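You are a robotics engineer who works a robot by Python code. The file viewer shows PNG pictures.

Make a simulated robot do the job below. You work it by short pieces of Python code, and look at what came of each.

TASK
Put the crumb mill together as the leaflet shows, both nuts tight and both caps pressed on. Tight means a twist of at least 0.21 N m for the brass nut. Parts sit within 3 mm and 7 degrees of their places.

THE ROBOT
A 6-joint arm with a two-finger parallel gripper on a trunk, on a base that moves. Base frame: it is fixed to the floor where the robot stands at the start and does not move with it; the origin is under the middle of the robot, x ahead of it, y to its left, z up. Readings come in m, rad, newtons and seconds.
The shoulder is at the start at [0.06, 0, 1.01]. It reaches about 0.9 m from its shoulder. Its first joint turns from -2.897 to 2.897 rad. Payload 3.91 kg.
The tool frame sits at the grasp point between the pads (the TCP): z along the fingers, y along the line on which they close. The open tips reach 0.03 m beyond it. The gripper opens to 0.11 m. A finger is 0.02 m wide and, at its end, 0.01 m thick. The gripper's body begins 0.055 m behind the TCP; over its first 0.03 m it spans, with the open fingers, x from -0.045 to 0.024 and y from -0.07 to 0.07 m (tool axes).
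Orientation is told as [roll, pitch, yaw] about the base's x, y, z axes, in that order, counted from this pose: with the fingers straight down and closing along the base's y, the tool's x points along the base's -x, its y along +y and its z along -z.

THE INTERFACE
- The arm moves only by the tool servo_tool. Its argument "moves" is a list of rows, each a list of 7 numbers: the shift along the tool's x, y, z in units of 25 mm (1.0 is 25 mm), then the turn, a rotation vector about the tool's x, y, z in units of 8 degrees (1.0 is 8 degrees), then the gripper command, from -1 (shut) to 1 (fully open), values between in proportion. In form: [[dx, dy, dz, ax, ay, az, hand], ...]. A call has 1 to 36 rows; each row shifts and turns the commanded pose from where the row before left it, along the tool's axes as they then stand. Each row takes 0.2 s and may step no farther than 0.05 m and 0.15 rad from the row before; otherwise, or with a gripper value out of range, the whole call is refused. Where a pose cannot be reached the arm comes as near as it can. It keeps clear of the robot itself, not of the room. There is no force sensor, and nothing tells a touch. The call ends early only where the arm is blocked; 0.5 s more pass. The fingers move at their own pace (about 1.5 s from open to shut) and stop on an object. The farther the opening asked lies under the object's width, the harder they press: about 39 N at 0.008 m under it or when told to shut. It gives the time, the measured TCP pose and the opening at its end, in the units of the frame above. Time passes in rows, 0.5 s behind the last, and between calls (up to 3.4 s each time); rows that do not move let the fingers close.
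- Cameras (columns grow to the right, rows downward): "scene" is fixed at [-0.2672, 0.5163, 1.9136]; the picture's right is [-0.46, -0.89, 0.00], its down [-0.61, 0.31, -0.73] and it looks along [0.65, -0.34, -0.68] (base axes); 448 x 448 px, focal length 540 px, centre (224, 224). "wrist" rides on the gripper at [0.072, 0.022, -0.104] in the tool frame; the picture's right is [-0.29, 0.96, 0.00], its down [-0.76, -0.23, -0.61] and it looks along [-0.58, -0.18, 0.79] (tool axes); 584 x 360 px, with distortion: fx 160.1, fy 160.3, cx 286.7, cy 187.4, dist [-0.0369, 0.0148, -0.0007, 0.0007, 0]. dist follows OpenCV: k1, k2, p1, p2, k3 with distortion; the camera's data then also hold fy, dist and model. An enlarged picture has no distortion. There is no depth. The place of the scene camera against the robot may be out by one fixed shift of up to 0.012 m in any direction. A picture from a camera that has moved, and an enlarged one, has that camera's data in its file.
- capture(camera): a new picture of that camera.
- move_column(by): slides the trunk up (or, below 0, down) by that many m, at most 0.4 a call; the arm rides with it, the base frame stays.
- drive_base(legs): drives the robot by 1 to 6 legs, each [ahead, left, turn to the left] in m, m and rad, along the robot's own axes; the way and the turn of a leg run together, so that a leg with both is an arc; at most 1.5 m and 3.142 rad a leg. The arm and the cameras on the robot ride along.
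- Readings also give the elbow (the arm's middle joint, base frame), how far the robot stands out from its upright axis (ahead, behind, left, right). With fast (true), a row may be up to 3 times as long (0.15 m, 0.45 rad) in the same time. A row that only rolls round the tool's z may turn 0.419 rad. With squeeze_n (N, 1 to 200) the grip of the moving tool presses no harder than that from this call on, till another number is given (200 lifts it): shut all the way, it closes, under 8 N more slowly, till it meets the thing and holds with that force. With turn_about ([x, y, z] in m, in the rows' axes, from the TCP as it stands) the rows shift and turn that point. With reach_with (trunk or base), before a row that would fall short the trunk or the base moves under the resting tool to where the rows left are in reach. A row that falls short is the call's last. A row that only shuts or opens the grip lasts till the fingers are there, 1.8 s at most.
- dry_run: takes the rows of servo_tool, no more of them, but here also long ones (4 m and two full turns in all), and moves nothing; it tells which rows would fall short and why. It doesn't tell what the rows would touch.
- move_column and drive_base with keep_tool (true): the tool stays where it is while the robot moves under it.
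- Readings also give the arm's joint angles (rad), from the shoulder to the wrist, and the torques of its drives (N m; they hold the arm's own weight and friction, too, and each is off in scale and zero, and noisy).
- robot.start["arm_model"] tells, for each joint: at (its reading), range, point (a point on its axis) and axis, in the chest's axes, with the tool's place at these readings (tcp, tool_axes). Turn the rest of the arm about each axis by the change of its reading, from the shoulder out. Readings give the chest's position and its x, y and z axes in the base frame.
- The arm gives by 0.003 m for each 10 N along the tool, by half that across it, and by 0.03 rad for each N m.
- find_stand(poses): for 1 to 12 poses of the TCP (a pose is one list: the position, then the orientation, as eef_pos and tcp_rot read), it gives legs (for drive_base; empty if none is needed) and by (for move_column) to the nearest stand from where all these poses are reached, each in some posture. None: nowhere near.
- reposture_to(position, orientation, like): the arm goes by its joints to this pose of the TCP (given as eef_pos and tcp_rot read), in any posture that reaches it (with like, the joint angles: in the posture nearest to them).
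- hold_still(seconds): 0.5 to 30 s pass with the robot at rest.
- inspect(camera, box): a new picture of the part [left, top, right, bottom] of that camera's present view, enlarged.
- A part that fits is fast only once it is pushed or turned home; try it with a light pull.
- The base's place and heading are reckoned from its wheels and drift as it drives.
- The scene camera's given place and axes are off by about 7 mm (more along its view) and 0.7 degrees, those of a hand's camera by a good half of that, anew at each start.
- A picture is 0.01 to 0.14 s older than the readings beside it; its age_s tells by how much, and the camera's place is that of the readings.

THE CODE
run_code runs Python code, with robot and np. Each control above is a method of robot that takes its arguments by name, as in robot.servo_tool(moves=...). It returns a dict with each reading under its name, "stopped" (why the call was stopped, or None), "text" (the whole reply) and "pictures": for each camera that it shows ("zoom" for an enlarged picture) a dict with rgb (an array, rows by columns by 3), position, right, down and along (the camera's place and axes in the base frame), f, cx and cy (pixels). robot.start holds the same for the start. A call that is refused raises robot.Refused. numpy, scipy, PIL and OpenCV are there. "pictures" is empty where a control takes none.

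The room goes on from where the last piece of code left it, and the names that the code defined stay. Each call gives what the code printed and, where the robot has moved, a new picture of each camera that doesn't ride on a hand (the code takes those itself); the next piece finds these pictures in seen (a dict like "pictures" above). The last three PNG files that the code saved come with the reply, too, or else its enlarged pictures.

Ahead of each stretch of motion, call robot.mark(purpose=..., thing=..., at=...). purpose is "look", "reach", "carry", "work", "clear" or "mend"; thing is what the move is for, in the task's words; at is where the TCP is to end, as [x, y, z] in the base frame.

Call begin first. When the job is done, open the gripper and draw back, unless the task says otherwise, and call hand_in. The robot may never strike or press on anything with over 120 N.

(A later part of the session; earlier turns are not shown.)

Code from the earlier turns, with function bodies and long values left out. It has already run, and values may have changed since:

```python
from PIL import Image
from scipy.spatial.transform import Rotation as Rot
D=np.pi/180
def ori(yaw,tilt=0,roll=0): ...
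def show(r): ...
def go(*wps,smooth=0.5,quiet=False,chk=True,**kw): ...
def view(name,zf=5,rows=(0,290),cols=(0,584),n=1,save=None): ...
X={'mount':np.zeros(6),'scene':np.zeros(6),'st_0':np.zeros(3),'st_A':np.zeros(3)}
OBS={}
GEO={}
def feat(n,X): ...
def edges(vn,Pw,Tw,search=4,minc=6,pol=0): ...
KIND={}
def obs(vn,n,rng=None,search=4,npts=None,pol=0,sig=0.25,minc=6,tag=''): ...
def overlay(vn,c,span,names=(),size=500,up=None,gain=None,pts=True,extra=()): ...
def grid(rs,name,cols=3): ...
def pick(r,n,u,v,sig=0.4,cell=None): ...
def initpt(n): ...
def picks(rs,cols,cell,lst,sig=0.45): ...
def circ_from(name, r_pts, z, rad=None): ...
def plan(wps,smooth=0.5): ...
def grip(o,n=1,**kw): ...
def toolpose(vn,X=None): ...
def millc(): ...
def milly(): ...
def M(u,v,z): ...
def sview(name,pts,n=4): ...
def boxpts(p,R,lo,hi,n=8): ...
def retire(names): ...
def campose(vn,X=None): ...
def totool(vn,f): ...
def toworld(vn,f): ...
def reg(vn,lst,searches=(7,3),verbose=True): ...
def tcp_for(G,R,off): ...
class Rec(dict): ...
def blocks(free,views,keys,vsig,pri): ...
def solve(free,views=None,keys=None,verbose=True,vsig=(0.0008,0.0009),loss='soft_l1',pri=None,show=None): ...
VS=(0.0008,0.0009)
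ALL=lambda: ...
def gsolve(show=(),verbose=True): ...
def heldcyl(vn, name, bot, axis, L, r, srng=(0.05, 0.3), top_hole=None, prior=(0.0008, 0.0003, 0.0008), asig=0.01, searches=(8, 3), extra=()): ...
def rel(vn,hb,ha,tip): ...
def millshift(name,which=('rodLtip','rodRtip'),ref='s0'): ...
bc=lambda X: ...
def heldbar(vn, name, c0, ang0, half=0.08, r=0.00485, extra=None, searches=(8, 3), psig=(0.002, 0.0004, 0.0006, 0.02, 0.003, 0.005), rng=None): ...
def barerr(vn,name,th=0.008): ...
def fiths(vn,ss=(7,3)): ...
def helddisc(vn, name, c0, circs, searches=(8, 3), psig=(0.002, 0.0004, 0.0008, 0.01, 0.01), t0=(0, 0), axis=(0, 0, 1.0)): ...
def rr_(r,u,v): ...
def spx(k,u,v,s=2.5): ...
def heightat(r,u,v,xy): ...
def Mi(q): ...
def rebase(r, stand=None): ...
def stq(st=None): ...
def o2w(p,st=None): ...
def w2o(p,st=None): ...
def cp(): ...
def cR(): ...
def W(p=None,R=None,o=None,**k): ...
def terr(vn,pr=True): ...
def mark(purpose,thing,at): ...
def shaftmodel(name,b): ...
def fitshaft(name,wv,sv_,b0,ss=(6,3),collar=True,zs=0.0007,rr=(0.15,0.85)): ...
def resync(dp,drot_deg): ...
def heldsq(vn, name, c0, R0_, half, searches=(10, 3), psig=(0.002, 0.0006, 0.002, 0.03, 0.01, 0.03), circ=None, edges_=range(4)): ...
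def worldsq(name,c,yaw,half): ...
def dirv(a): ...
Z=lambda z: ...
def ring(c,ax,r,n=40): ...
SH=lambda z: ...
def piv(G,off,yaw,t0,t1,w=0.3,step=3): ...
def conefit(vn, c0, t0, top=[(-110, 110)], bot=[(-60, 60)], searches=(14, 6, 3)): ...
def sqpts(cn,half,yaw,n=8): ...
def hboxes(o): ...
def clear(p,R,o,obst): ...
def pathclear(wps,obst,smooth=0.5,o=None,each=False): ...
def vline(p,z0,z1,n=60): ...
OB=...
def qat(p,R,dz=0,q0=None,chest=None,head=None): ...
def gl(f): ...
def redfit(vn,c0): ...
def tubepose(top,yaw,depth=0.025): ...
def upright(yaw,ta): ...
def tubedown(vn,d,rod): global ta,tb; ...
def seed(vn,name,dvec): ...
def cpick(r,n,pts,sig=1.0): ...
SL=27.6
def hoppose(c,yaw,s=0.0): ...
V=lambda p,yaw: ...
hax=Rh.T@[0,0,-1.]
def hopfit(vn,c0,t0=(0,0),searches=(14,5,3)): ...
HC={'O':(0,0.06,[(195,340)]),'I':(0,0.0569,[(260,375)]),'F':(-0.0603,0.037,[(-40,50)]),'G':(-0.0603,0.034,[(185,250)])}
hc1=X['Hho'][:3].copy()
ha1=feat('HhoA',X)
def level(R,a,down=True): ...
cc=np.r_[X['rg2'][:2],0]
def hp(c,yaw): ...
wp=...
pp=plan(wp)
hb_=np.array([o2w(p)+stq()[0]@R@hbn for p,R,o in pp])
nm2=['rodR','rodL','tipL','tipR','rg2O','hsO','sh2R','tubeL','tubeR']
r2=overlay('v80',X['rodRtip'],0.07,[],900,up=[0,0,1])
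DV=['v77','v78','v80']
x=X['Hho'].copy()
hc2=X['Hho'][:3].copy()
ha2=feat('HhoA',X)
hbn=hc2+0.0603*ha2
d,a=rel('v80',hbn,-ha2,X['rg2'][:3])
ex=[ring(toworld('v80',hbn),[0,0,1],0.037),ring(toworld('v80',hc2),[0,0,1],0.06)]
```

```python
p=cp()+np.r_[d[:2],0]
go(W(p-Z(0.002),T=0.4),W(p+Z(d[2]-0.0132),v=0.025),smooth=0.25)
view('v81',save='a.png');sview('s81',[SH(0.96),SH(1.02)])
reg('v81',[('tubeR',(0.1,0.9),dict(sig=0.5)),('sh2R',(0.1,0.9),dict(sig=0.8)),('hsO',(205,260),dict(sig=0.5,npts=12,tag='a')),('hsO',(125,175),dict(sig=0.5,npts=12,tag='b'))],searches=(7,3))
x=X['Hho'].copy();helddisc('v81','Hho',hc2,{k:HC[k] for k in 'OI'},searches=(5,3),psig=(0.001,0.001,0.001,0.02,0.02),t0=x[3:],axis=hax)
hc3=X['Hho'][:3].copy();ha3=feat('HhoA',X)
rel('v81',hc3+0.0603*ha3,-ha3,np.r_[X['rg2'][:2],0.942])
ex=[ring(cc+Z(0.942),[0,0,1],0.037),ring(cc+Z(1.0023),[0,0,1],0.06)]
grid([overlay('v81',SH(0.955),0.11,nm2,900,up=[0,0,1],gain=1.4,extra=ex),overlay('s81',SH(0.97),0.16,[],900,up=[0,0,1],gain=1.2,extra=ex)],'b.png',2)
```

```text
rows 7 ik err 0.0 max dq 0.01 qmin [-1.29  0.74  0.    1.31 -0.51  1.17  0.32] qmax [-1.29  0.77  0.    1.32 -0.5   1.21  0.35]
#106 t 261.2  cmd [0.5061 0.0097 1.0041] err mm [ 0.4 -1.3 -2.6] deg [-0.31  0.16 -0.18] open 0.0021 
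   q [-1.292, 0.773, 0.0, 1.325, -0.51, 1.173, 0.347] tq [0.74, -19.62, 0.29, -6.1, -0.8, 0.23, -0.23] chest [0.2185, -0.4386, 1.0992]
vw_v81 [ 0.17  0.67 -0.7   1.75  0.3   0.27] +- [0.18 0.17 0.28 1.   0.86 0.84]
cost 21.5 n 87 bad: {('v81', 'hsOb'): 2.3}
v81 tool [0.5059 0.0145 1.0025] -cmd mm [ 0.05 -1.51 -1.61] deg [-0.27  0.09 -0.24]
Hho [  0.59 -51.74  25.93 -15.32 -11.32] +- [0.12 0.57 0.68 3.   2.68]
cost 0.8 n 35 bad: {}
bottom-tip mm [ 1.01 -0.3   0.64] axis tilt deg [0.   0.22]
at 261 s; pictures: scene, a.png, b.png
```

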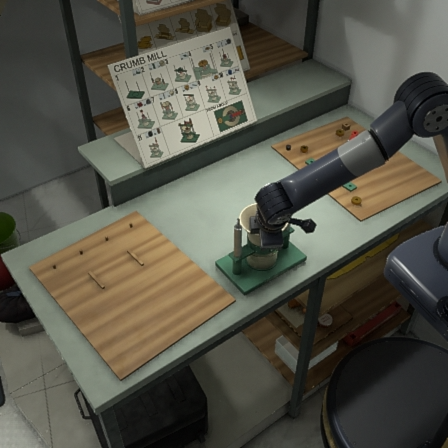

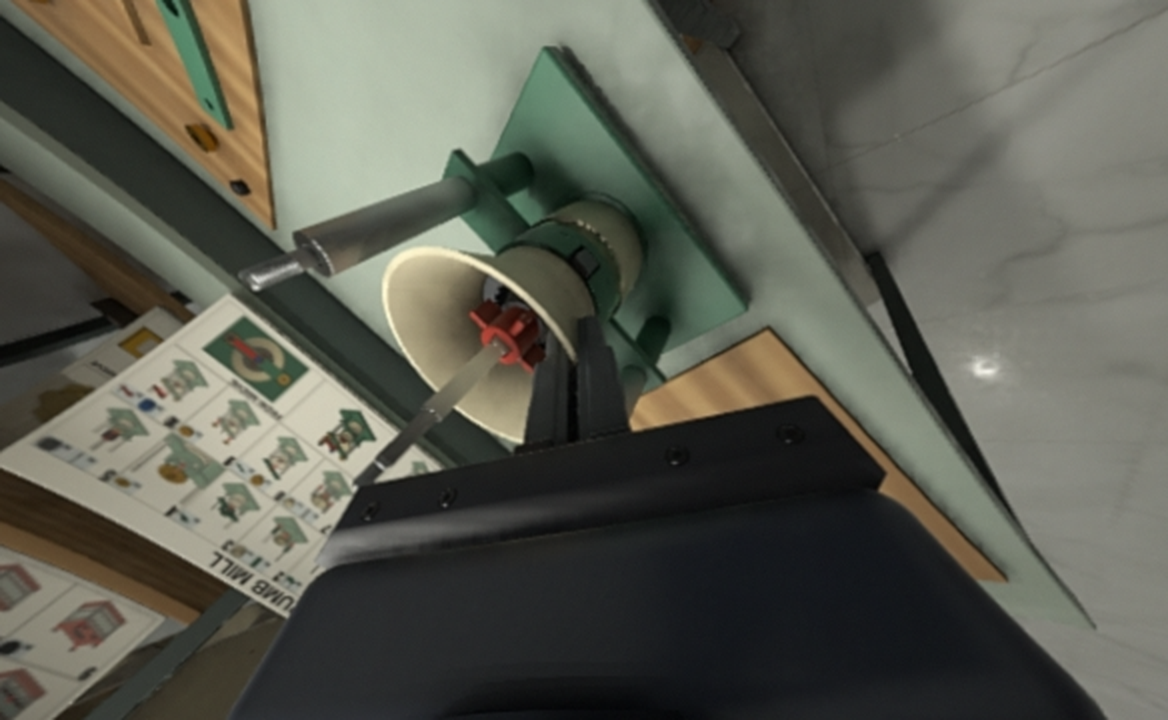

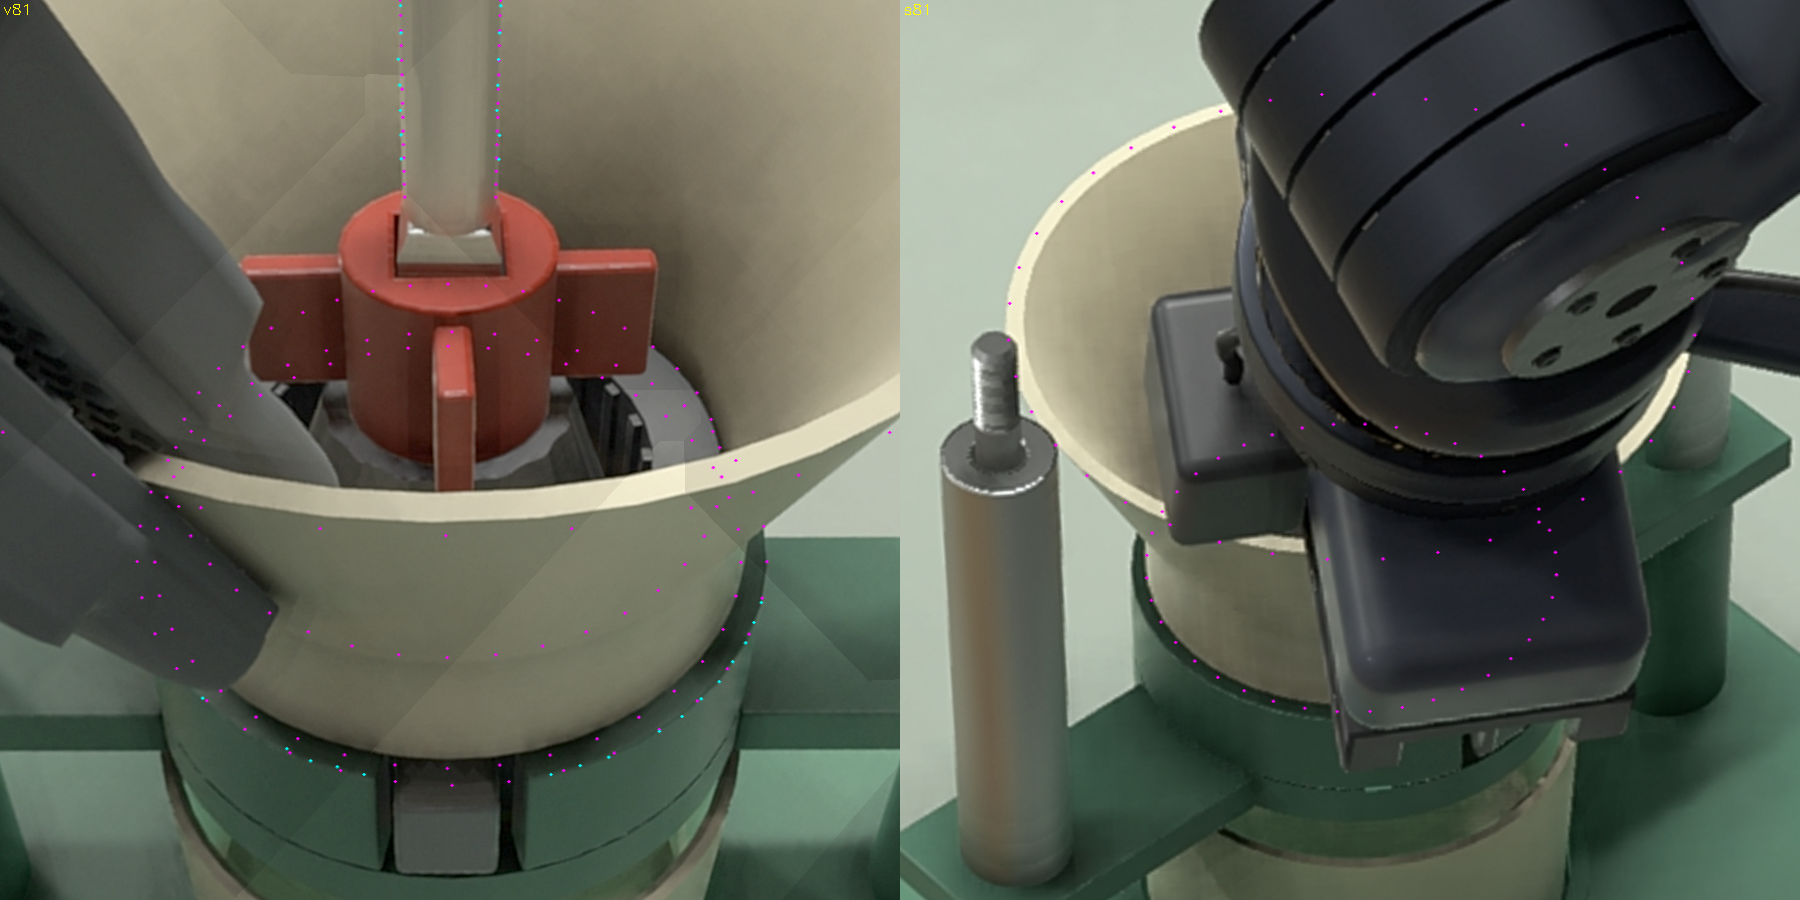

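```python
def leafz(box,rot,name):
    z=robot.inspect(camera='wrist',box=box)['pictures']['zoom'];im=Image.fromarray(z['rgb']);im=im.resize((1300,int(1300*im.size[1]/im.size[0])),Image.BICUBIC).rotate(rot,Image.BICUBIC,expand=False);im.save(name)
leafz([35,170,145,270],-140,'c.png')
mark('clear','hopper',cp()-0.06*cR()[:,2])
grip(0.013)
by=np.arctan2(*(X['barA']-X['barB'])[1::-1])/D;print(by)
pg=np.r_[X['barC'][:2],0.8808];Rg=ori(by);p0=cp();Rq=cR()
OB['hop']=(np.r_[ring(cc+Z(1.001),[0,0,1],0.0585,120),ring(cc+Z(0.99),[0,0,1],0.0527,120),ring(cc+Z(0.98),[0,0,1],0.0475,120)],0.0015)
wp=[W(p0-0.045*Rq[:,2],v=0.1),W(p0-0.06*Rq[:,2]+Z(0.06),ori(62,0,-18),0.048,v=0.18),W(np.array([0.60,-0.15,1.125]),ori(42,0,-5),v=0.24),W(pg+Z(0.09)+[-0.02,0.02,0],Rg,v=0.25),W(pg+Z(0.022),v=0.12)]
pathclear(wp,OB,o=0.013);pathclear(wp,OB)
mark('reach','top bar',pg)
go(*wp)
view('v82',save='a.png')
for n,r_ in (('barA',0.00485),('barB',0.00485),('barC',0.0085)):
    KIND[n+'H']='circ';GEO[n+'H']=(lambda n,r_:lambda X:np.r_[X[n],r_])(n,r_)
rs=[overlay('v82',X[n],0.05,[n+'H' if n.startswith('bar') else n],500,up=[1,0,0]) for n in ('barB','barC','nutN')]
grid(rs,'b.png',3)
```

```text
#107 t 261.9  cmd [0.5061 0.0097 1.0041] err mm [ 0.1 -1.1 -2.2] deg [-0.31  0.16 -0.18] open 0.0133 
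   q [-1.293, 0.773, 0.0, 1.323, -0.508, 1.175, 0.346] tq [0.54, -19.34, 0.47, -6.3, -0.69, 0.27, -0.13] chest [0.2185, -0.4386, 1.0992]
13.842134894710112
{'rodL': (np.float64(47.2), 'palm', 0), 'rodR': (np.float64(44.7), 'fL', 8), 'shaft': (np.float64(26.6), 'fR', 0), 'pin': (np.float64(32.1), 'fR', 6), 'tR': (np.float64(69.1), 'fL', 8), 'tL': (np.float64(45.0), 'fRu', 0), 'hop': (np.float64(2.7), 'fL', 1)}
{'rodL': (np.float64(47.2), 'palm', 0), 'rodR': (np.float64(44.6), 'fL', 8), 'shaft': (np.float64(26.6), 'fR', 0), 'pin': (np.float64(27.8), 'fR', 5), 'tR': (np.float64(68.0), 'fL', 9), 'tL': (np.float64(45.0), 'fRu', 0), 'hop': (np.float64(2.7), 'fL', 1)}
rows 21 ik err 0.0 max dq 0.12 qmin [-1.32  0.4   0.    1.21 -0.51  0.86 -0.14] qmax [-0.1   0.9   0.    1.55  0.    1.4   0.34]
#108 t 267.1  cmd [ 0.7758 -0.3953  0.9028] err mm [-1.  -2.5  0. ] deg [-0.31  0.34 -0.23] open 0.0481 
   q [-0.094, 0.892, 0.0, 1.396, -0.003, 0.857, -0.127] tq [0.18, -20.4, 0.23, -5.13, -0.22, -0.02, -0.15] chest [0.2189, -0.4394, 1.0988]
at 267 s; pictures: scene, c.png, a.png, b.png
```

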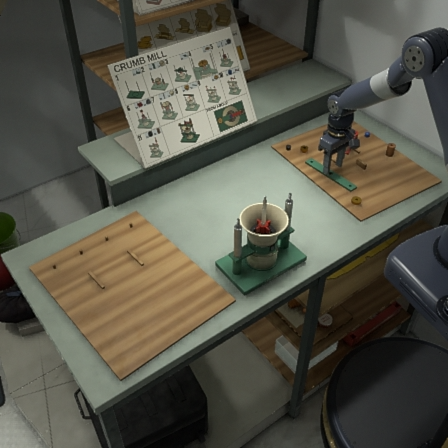

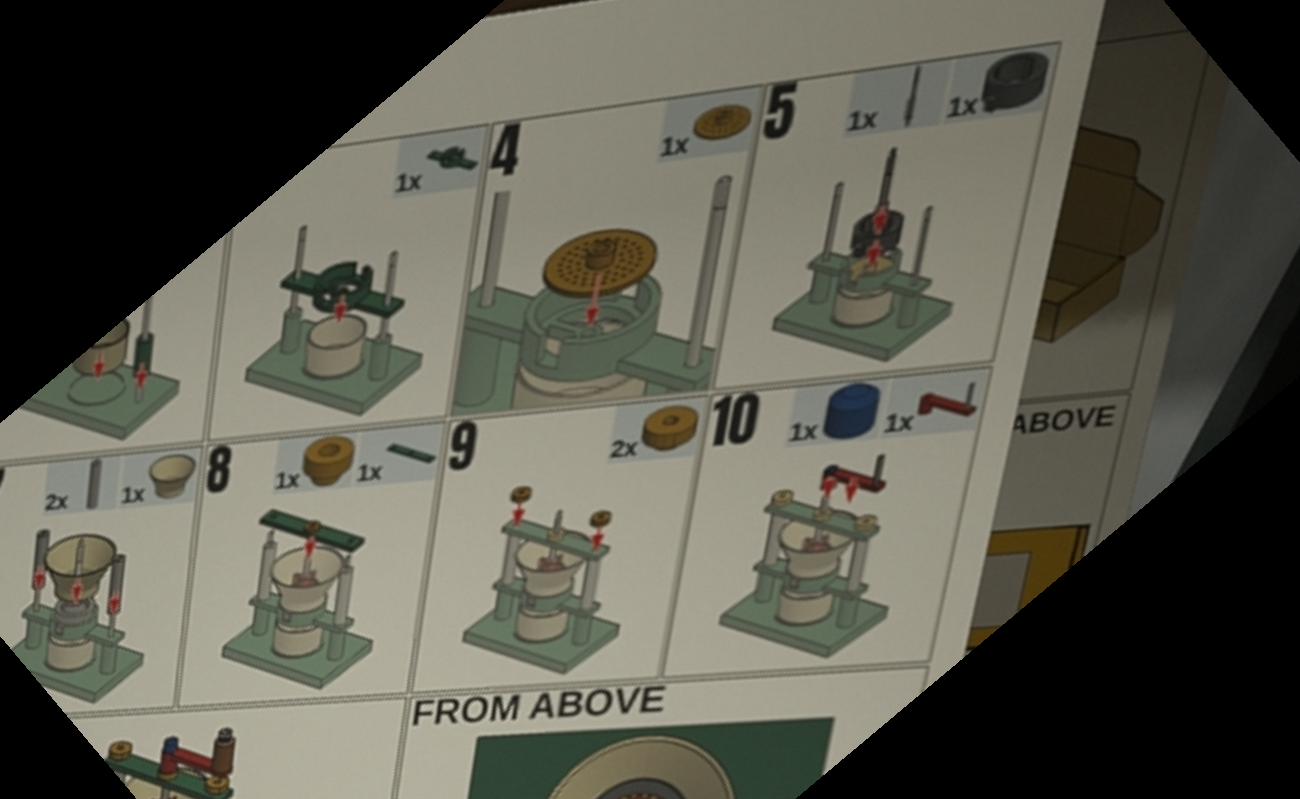

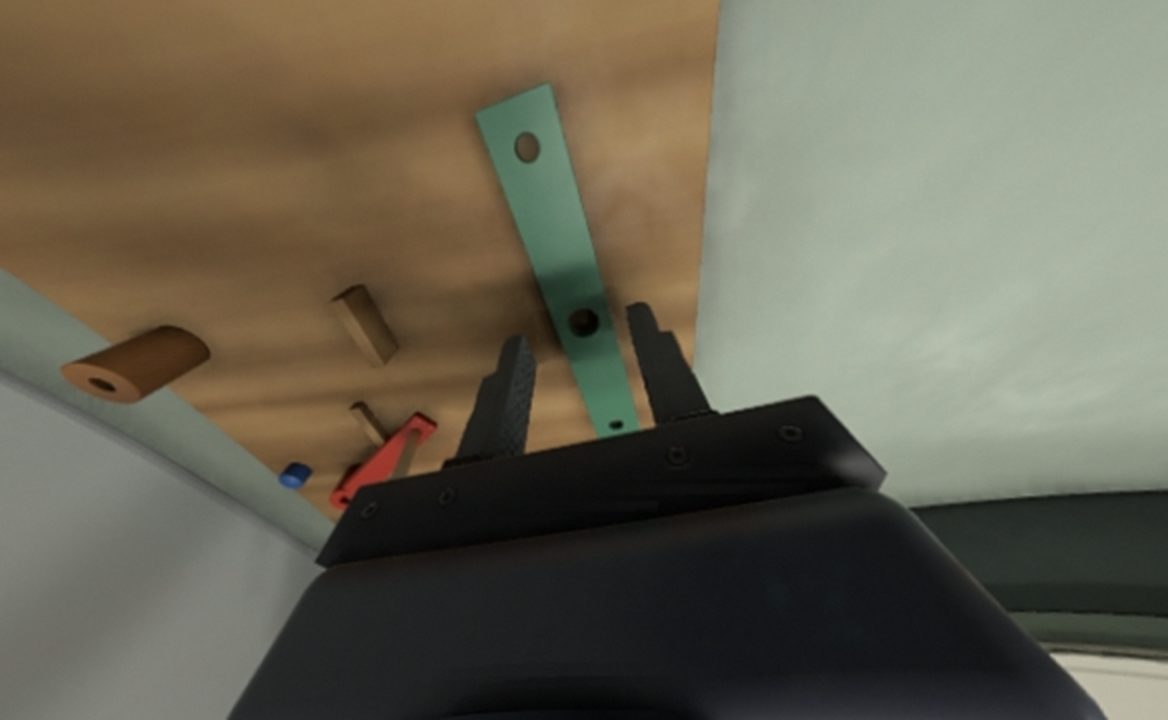

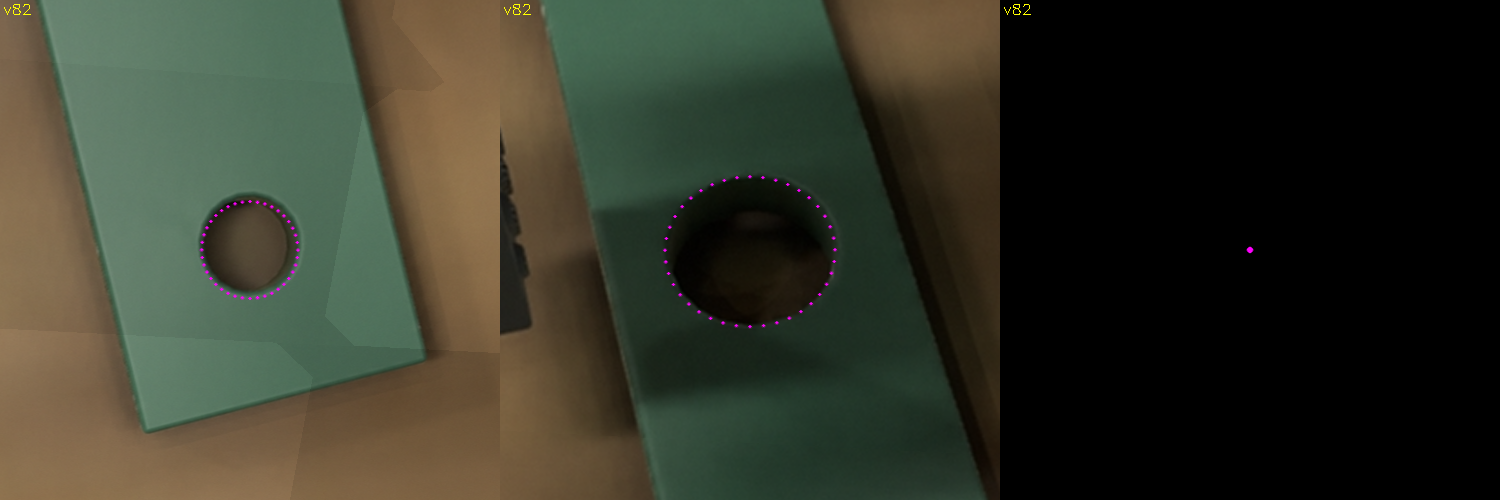

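```python
reg('v82',[('barBH',None,dict(npts=20,sig=0.6)),('barCH',None,dict(npts=20,sig=0.6,minc=3)),('barAH',None,dict(npts=16,sig=0.6))],searches=(6,3))
print(totool('v82',X['barC']),totool('v82',X['barB']))
e=terr('v82',False)
Rg2=Rot.from_rotvec(np.array([0.2,-0.2,0.2])*D).as_matrix()@Rg
go(W(pg-e*[0.7,0.7,0.0],Rg2,0.040,v=0.05),smooth=0.3)
grip(0.021,squeeze_n=32)
mark('carry','top bar',np.r_[X['hs'][:2],1.052])
go(W(cp()+Z(0.04),v=0.1),smooth=0.3)
view('v83',save='a.png');campose('hv83')
def barfit(vn,c0,a0=(0,0,0),searches=(10,4,3),psig=(0.002,0.0005,0.0007,0.01,0.01,0.01),ctr=True):
    h='h'+vn;campose(h);name='Hba';X[name]=np.r_[c0,a0];x0=X[name].copy()
    Rm=lambda X:Rot.from_rotvec([X[name][4],X[name][5],X[name][3]]).as_matrix();GEO['HbaM']=Rm
    for s,xx,r_ in (('N',0.08,0.0049),('C',0,0.0085),('F',-0.08,0.0049)):
        KIND[name+s]='circ';GEO[name+s]=(lambda xx,r_:lambda X:np.r_[X[name][:3]+Rm(X)@[xx,0,0],r_,Rm(X)[:,2]])(xx,r_)
    for s,yy in (('L',1),('R',-1)):
        KIND[name+s]='line';GEO[name+s]=(lambda yy:lambda X:np.r_[X[name][:3]+Rm(X)@[0.015,yy*0.0145,0.0004],X[name][:3]+Rm(X)@[0.092,yy*0.0145,0.0004]])(yy)
    for k in [k for k,o in OBS.items() if o[2].startswith(name)]: del OBS[k]
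    for s in searches:
        obs(h,'HbaN',None,search=s,npts=20,sig=0.5)
        if ctr: obs(h,'HbaC',None,search=s,npts=20,sig=0.5,minc=3)
        solve([name],views=[h],pri={'p':lambda X:(X[name]-x0)/psig},verbose=s==searches[-1])
barfit('v83',[0,0,0.8808-0.8564])
grid([overlay('hv83',feat(n,X),0.05,['HbaN','HbaC','HbaL','HbaR'],700,up=[-1,0,0],gain=1.3) for n in ('HbaN','HbaC')],'b.png',2)
```

```text
vw_v82 [-0.5   0.12  0.66  0.04 -0.31  0.29] +- [0.15 0.14 0.19 0.77 0.89 0.62]
cost 22.7 n 71 bad: {('v82', 'barBH'): 1.5}
v82 tool [ 0.7819 -0.3865  0.9024] -cmd mm [-1.25 -2.61 -0.44] deg [-0.29  0.17 -0.25]
[-0.002   0.0024  0.046 ] [0.0779 0.0021 0.0463]
rows 4 ik err 0.0 max dq 0.02 qmin [-0.1   0.9   0.    1.39  0.    0.81 -0.14] qmax [-0.1   0.94  0.    1.39  0.    0.85 -0.13]
#109 t 268.2  cmd [ 0.7767 -0.3935  0.8808] err mm [-0.2 -1.2 -1.9] deg [-0.35  0.11 -0.2 ] open 0.0404 
   q [-0.098, 0.937, 0.0, 1.393, -0.002, 0.808, -0.134] tq [0.86, -21.32, 0.61, -4.85, -0.1, 0.1, -0.17] chest [0.219, -0.4394, 1.0988]
#110 t 269.2  cmd [ 0.7767 -0.3935  0.8808] err mm [-0.7 -2.1 -1.9] deg [ 0.05  0.14 -0.2 ] open 0.0297 
   q [-0.096, 0.937, 0.0, 1.393, 0.007, 0.81, -0.14] tq [0.35, -20.64, 0.41, -5.56, -0.29, -0.13, -0.15] chest [0.219, -0.4394, 1.0988]
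rows 4 ik err 0.0 max dq 0.03 qmin [-0.1   0.86  0.    1.39  0.    0.82 -0.14] qmax [-0.1   0.93  0.    1.39  0.    0.89 -0.14]
#111 t 270.4  cmd [ 0.7767 -0.3935  0.9208] err mm [ 0.2 -3.5 -0.8] deg [-0.02 -0.05 -0.25] open 0.0297 
   q [-0.094, 0.855, 0.0, 1.396, 0.007, 0.885, -0.141] tq [0.56, -20.49, 0.34, -6.01, -0.29, 0.1, -0.2] chest [0.219, -0.4394, 1.0988]
Hba [ 0.08 -0.07 24.25  1.29 13.46  8.82] +- [ 0.07  0.07  0.18  1.7  17.81  9.44]
cost 25.3 n 46 bad: {('hv83', 'HbaN'): 1.5}
at 270 s; pictures: scene, a.png, b.png
```

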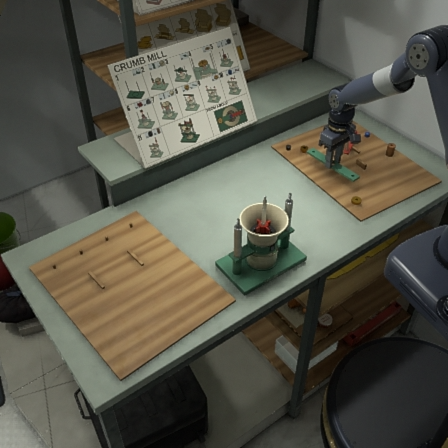

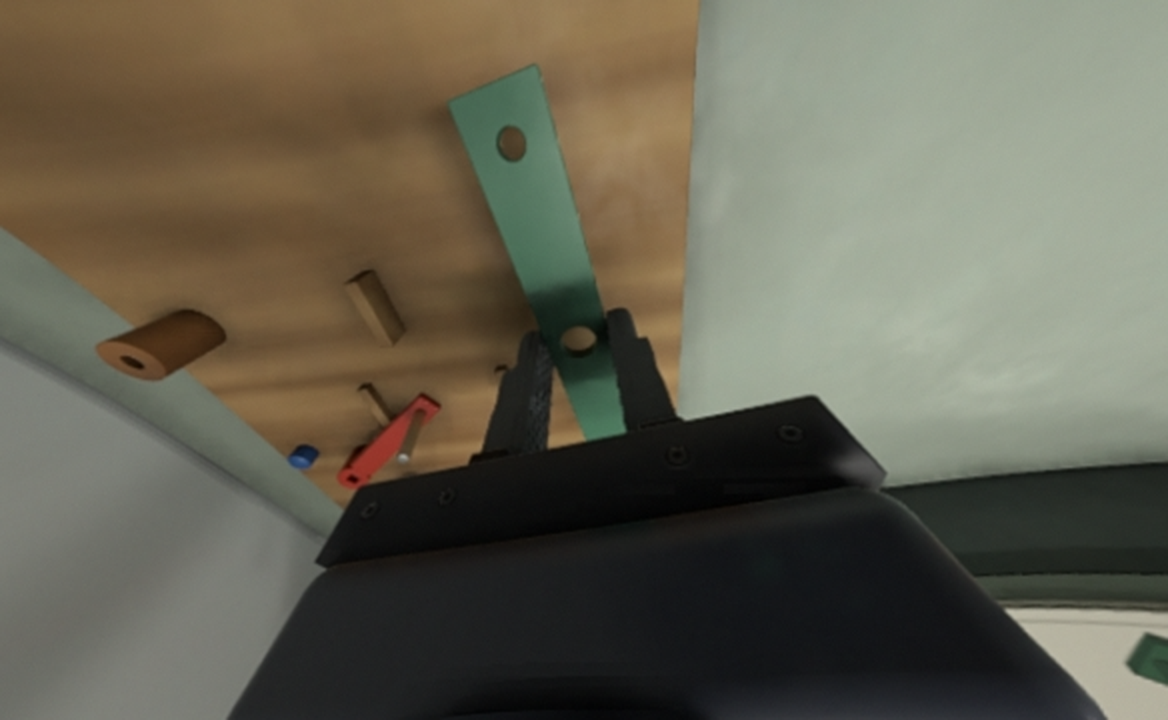

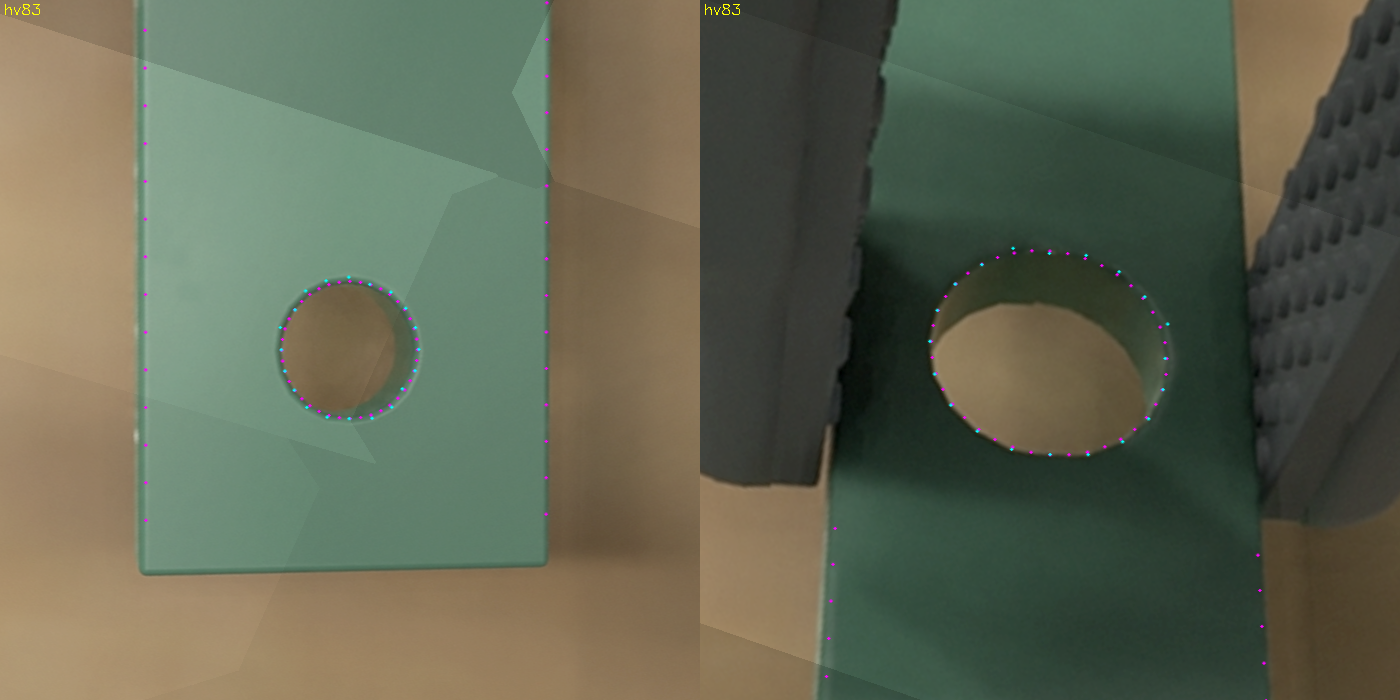

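```python
barfit('v83',[0,0,0.0238],psig=(0.002,0.0005,0.0005,0.005,0.002,0.002))
bc0=X['Hba'][:3].copy();bb=bc0+[0,0,0.008]
mid=(X['rodLtip']+X['rodRtip'])/2;yb=np.arctan2(*(X['rodLtip']-X['rodRtip'])[1::-1])/D
Rp=ori(yb+0.15-0.05);co=np.r_[X['cmdoff_D'][:2]*0.6,0]
P_=lambda z:tcp_for(np.r_[mid[:2],z],Rp,bb)-co
wp=[W(np.array([0.74,-0.33,1.04]),ori(30),v=0.22),W(np.array([0.66,-0.2,1.125]),ori(60),v=0.22,w=0.7),W(P_(1.093),Rp,v=0.2,w=0.7),W(T=0.15),W(P_(1.051),v=0.06)]
pp=plan(wp);print(np.array([np.r_[(o2w(p)+stq()[0]@R@bb-np.r_[mid[:2],0])*1000,np.arctan2(-R[1,0],-R[0,0])/D] for p,R,o in pp]).round(0)[3:])
go(*wp)
view('v84',save='a.png');sview('s84',[X['rodLtip'],X['rodRtip'],SH(1.06)])
grid([overlay('v84',X['rodRtip'],0.05,nm2,600,up=[0,1,0],gain=1.3),overlay('v84',SH(1.065),0.05,nm2,600,up=[0,0,1],gain=1.3,extra=[ring(SH(1.0763),[0,0,1],0.0015)]),overlay('s84',X['rodLtip'],0.05,nm2,600,up=[0,0,1],gain=1.3)],'b.png',3)
```

```text
Hba [ 0.14 -0.08 24.14 -0.11  0.41  0.34] +- [0.06 0.07 0.17 1.16 2.06 2.01]
cost 21.8 n 46 bad: {}
[[ 188. -328.  987.   27.]
 [ 172. -305. 1016.   33.]
 [ 153. -275. 1038.   40.]
 [ 134. -244. 1059.   47.]
 [ 115. -212. 1078.   54.]
 [  96. -179. 1089.   61.]
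 [  78. -146. 1093.   68.]
 [  60. -112. 1093.   75.]
 [  42.  -77. 1093.   82.]
 [  24.  -43. 1093.   89.]
 [   9.  -16. 1093.   95.]
 [   2.   -1. 1090.   98.]
 [   0.    1. 1082.   98.]
 [   0.    1. 1071.   98.]
 [   0.    1. 1060.   98.]
 [   0.    1. 1053.   98.]
 [   0.    1. 1051.   98.]]
rows 20 ik err 0.0 max dq 0.08 qmin [-1.    0.44  0.    1.15  0.    0.9  -0.73] qmax [-0.11  0.84  0.    1.45  0.    1.39 -0.15]
#112 t 275.3  cmd [ 0.5581 -0.015   1.0831] err mm [ 0.7 -0.3 -2.5] deg [ 0.09  0.19 -0.03] open 0.0297 
   q [-0.993, 0.639, 0.0, 1.213, 0.003, 1.29, -0.731] tq [0.29, -18.53, 0.49, -7.55, -0.15, 0.1, -0.14] chest [0.2188, -0.4393, 1.098]
at 275 s; pictures: scene, a.png, b.png
```

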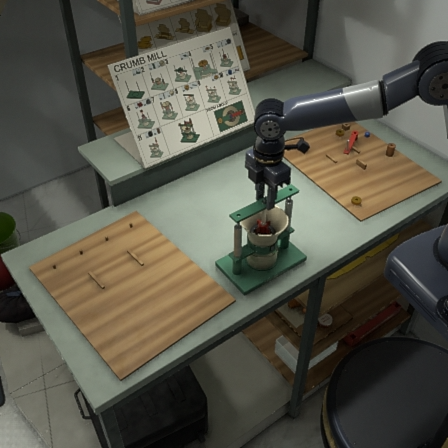

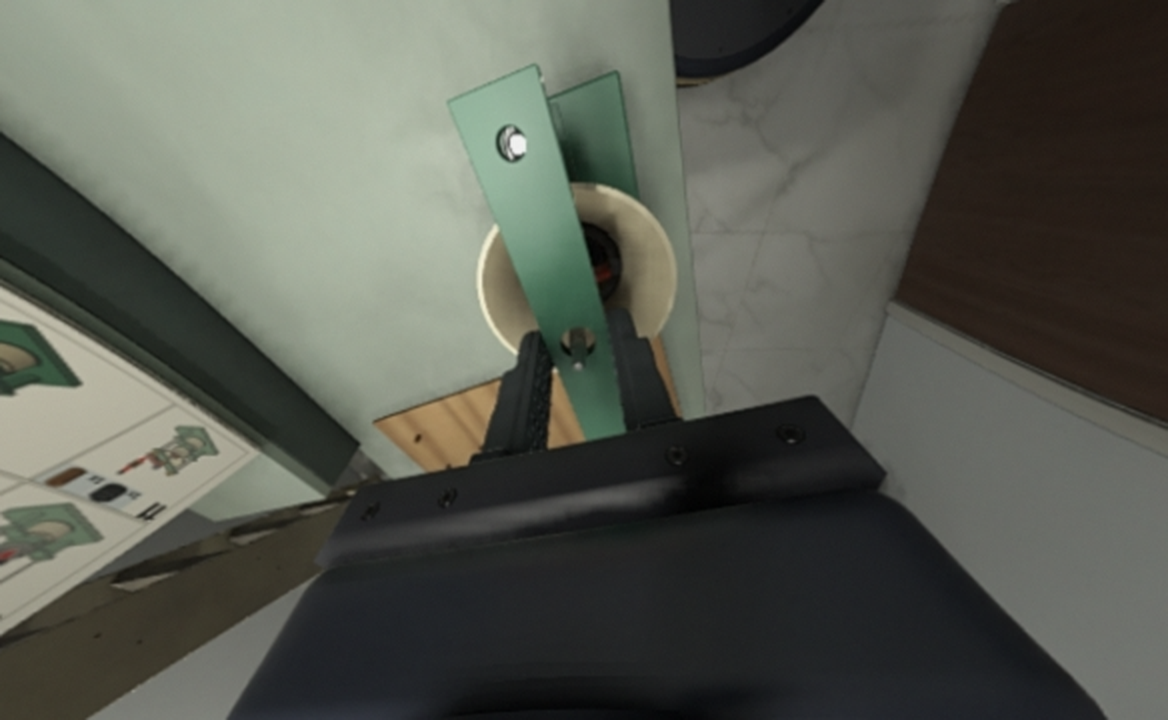

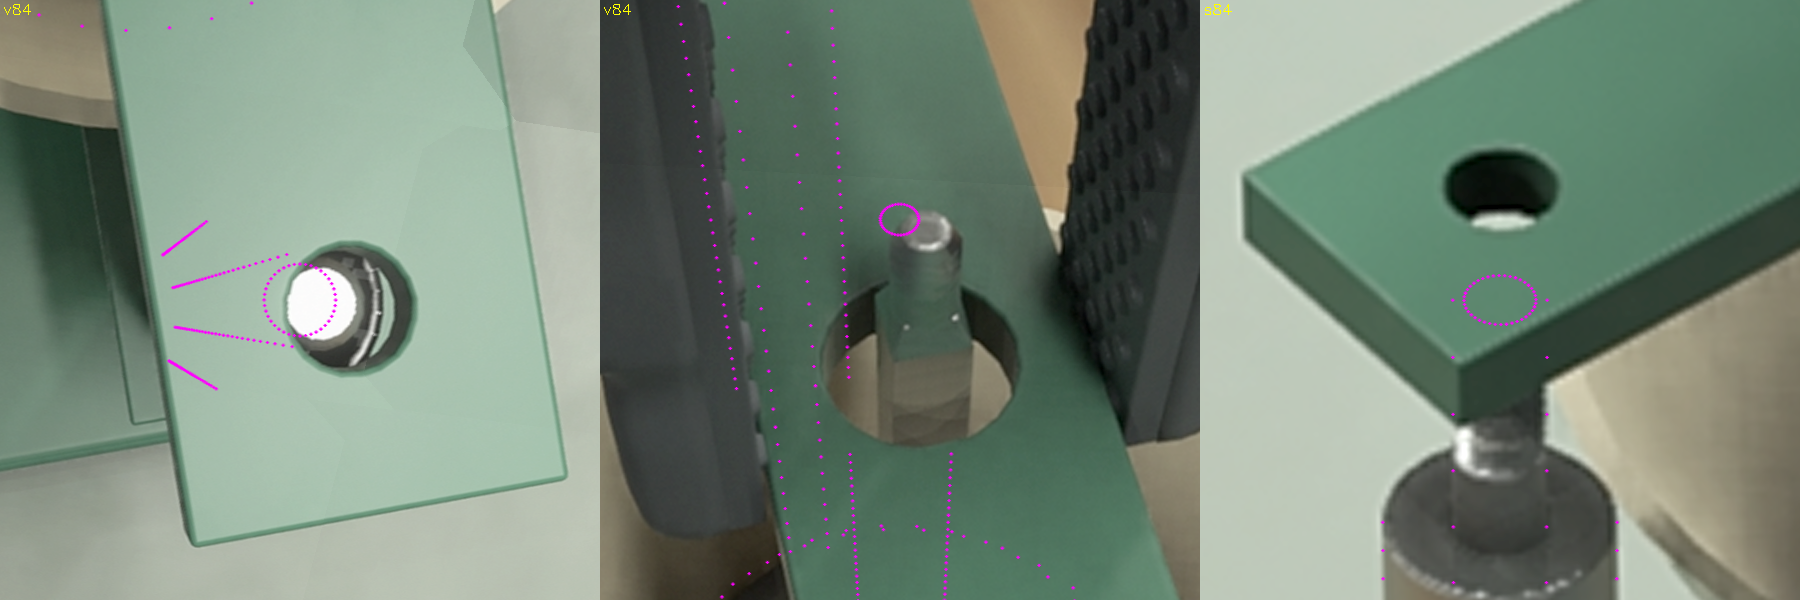

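```python
r1=overlay('v84',X['rodRtip'],0.05,[],600,up=[0,1,0]);r2=overlay('v84',SH(1.065),0.05,[],600,up=[0,0,1])
pick(r1,'rodRtip',321,304,0.4);pick(r2,'sh2T',329,230,2.0)
X['vw_v84']=np.zeros(6);solve(['vw_v84'],views=['v84'],pri={},vsig=VS);terr('v84')
barfit('v84',bc0,psig=(0.001,0.0005,0.0003,0.005,0.002,0.002),searches=(4,3),ctr=False)
def barends(vn):
    out=[]
    for s,rod in (('N','rodRtip'),('F','rodLtip')):
        f=feat('Hba'+s,X);q=toworld(vn,f[:3]+0.008*f[4:7]);out.append(q-X[rod]);print(rod,(out[-1]*1000).round(2))
    return out
E=barends('v84')
ex=[ring(toworld('v84',feat('Hba'+s,X)),[0,0,1],0.0049) for s in 'NF']
grid([overlay('s84',X['rodLtip']+Z(0.005),0.04,nm2,800,up=[0,0,1],gain=1.3,extra=ex),overlay('s84',X['rodRtip']+Z(0.005),0.04,nm2,800,up=[0,0,1],gain=1.3,extra=ex)],'b.png',2)
```

```text
vw_v84 [-1.82  0.31  0.69  0.47  0.3   0.03] +- [0.16 0.16 0.55 0.98 0.85 0.77]
cost 5.2 n 21 bad: {}
v84 tool [ 0.5585 -0.0089  1.082 ] -cmd mm [ 0.14 -1.21 -1.17] deg [-0.    0.14 -0.01]
Hba [ 0.1  -0.16 23.83 -0.61  0.09  0.86] +- [0.07 0.32 0.47 3.99 2.   2.25]
cost 12.3 n 26 bad: {('hv84', 'HbaN'): 1.4}
rodRtip [ 0.78 -0.37  4.83]
rodLtip [ 0.44 -0.38  4.59]
at 275 s; pictures: b.png
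```

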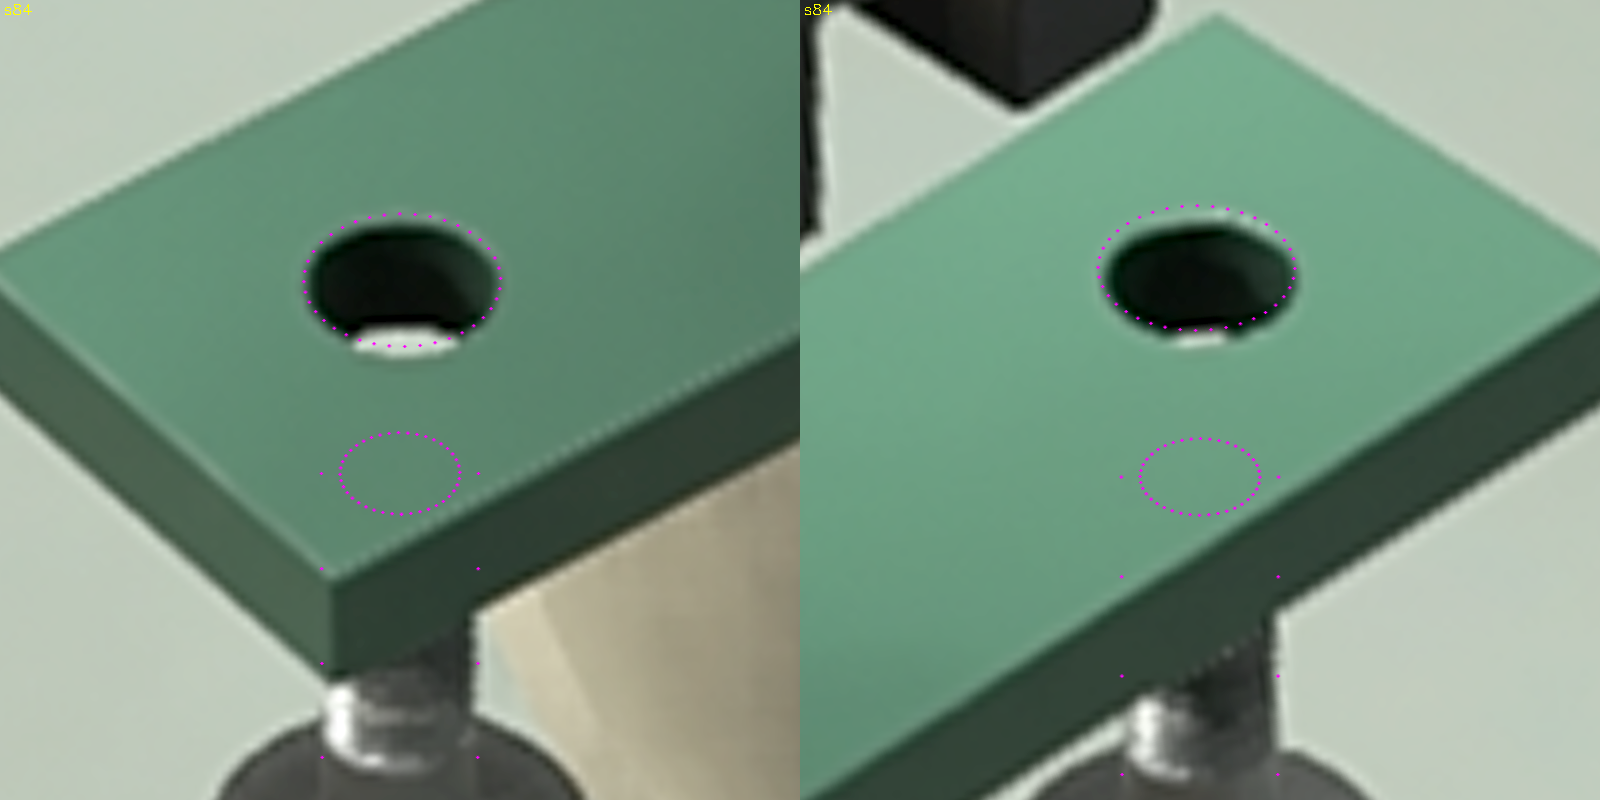

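```python
e=(E[0]+E[1])/2;p=cp()-np.r_[e[:2]*0.8,0]
go(W(p-Z(0.002),T=0.3),W(p-Z(0.012),v=0.025),W(p-Z(0.0288),v=0.04),smooth=0.3)
view('v85',save='a.png');sview('s85',[X['rodLtip']-Z(0.02),X['rodRtip']-Z(0.02),SH(1.04)])
ex=[ring(np.r_[X[k][:2],1.028],[0,0,1],0.0049) for k in ('rodLtip','rodRtip')]
grid([overlay('s85',X['rodLtip']-Z(0.02),0.06,['tipL'],600,up=[0,0,1],gain=1.3,extra=ex),overlay('s85',X['rodRtip']-Z(0.02),0.06,['tipR'],600,up=[0,0,1],gain=1.3,extra=ex),overlay('hv84',feat('HbaN',X),0.05,['HbaN'],600) if 0 else overlay('v85',SH(1.04),0.06,[],600,up=[0,0,1],gain=1.4)],'b.png',3)
```

```text
rows 8 ik err 0.0 max dq 0.02 qmin [-1.    0.64  0.    1.21  0.    1.22 -0.73] qmax [-1.    0.67  0.    1.25  0.    1.3  -0.73]
#113 t 277.2  cmd [ 0.5576 -0.0146  1.0543] err mm [ 0.3 -1.7 -1.3] deg [ 0.09  0.19 -0.03] open 0.0297 
   q [-0.995, 0.67, 0.0, 1.257, 0.002, 1.215, -0.73] tq [0.47, -19.35, 0.62, -7.61, -0.19, 0.03, -0.11] chest [0.2188, -0.4392, 1.098]
at 277 s; pictures: scene, a.png, b.png
```

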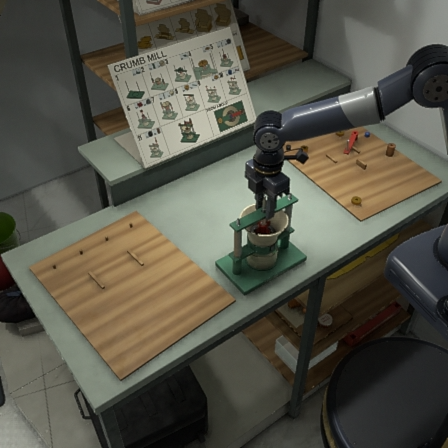

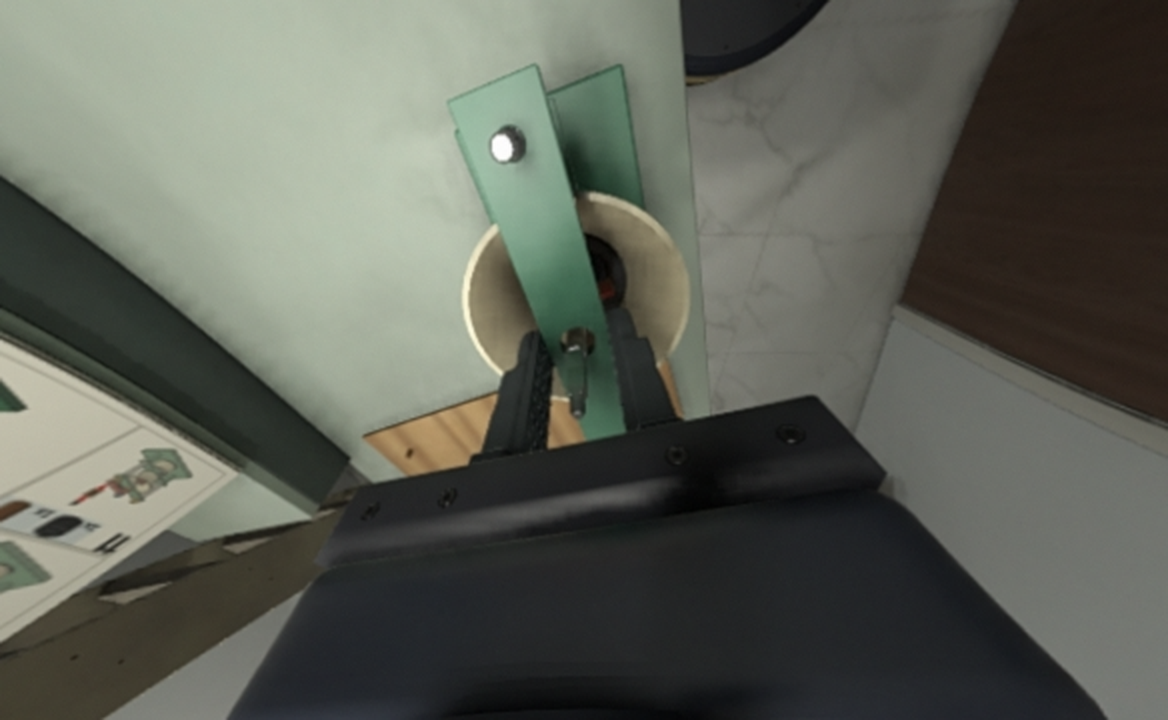

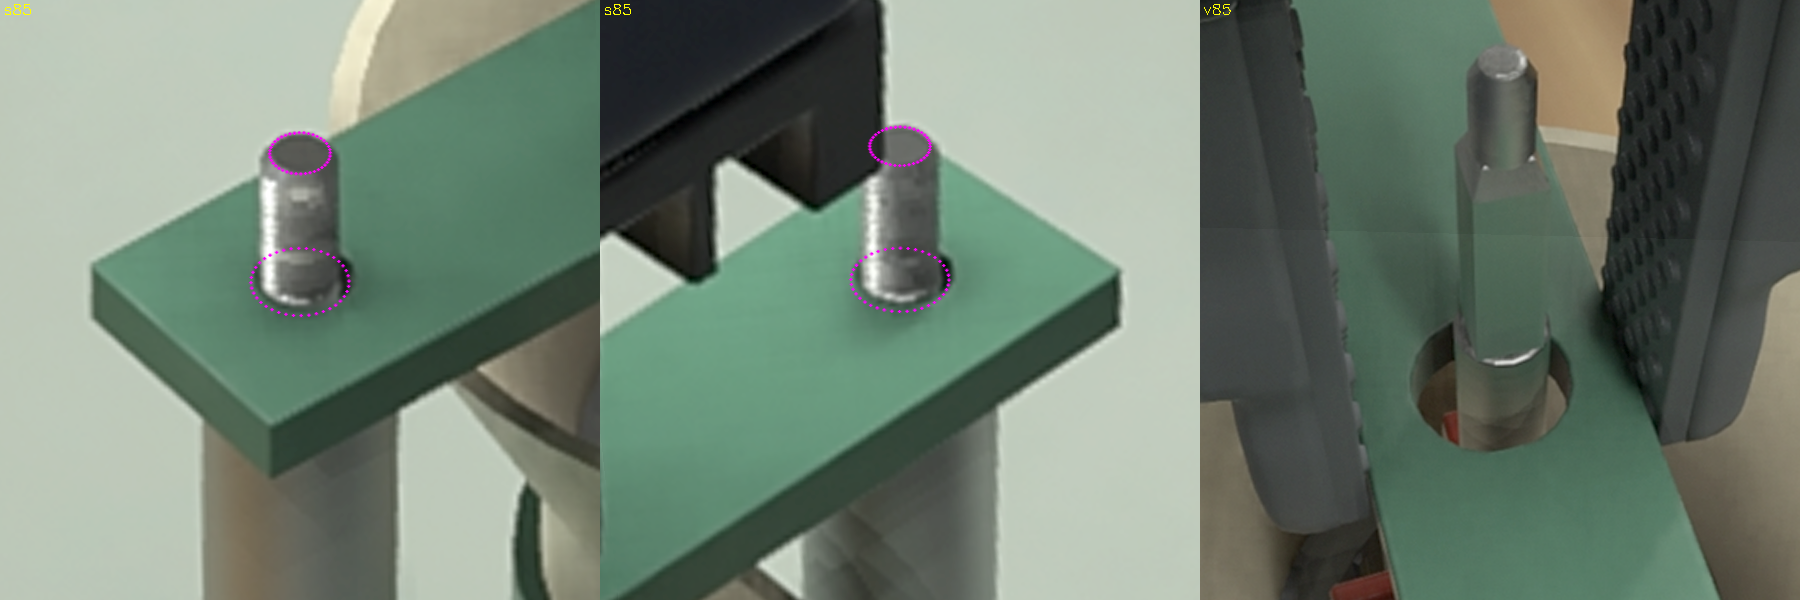

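```python
rs=[]
for n,vs in (('bush',['v61','v80','s0']),('nutN',['v61','v76','s0']),('nutF',['v61','v36','s0'])):
    rs+=[overlay(v,X[n]-Z(0.007),0.05,[n],600,up=[0,0,1],gain=1.5) for v in vs]
grid(rs,'b.png',3)
```

```text
at 277 s; pictures: b.png
```

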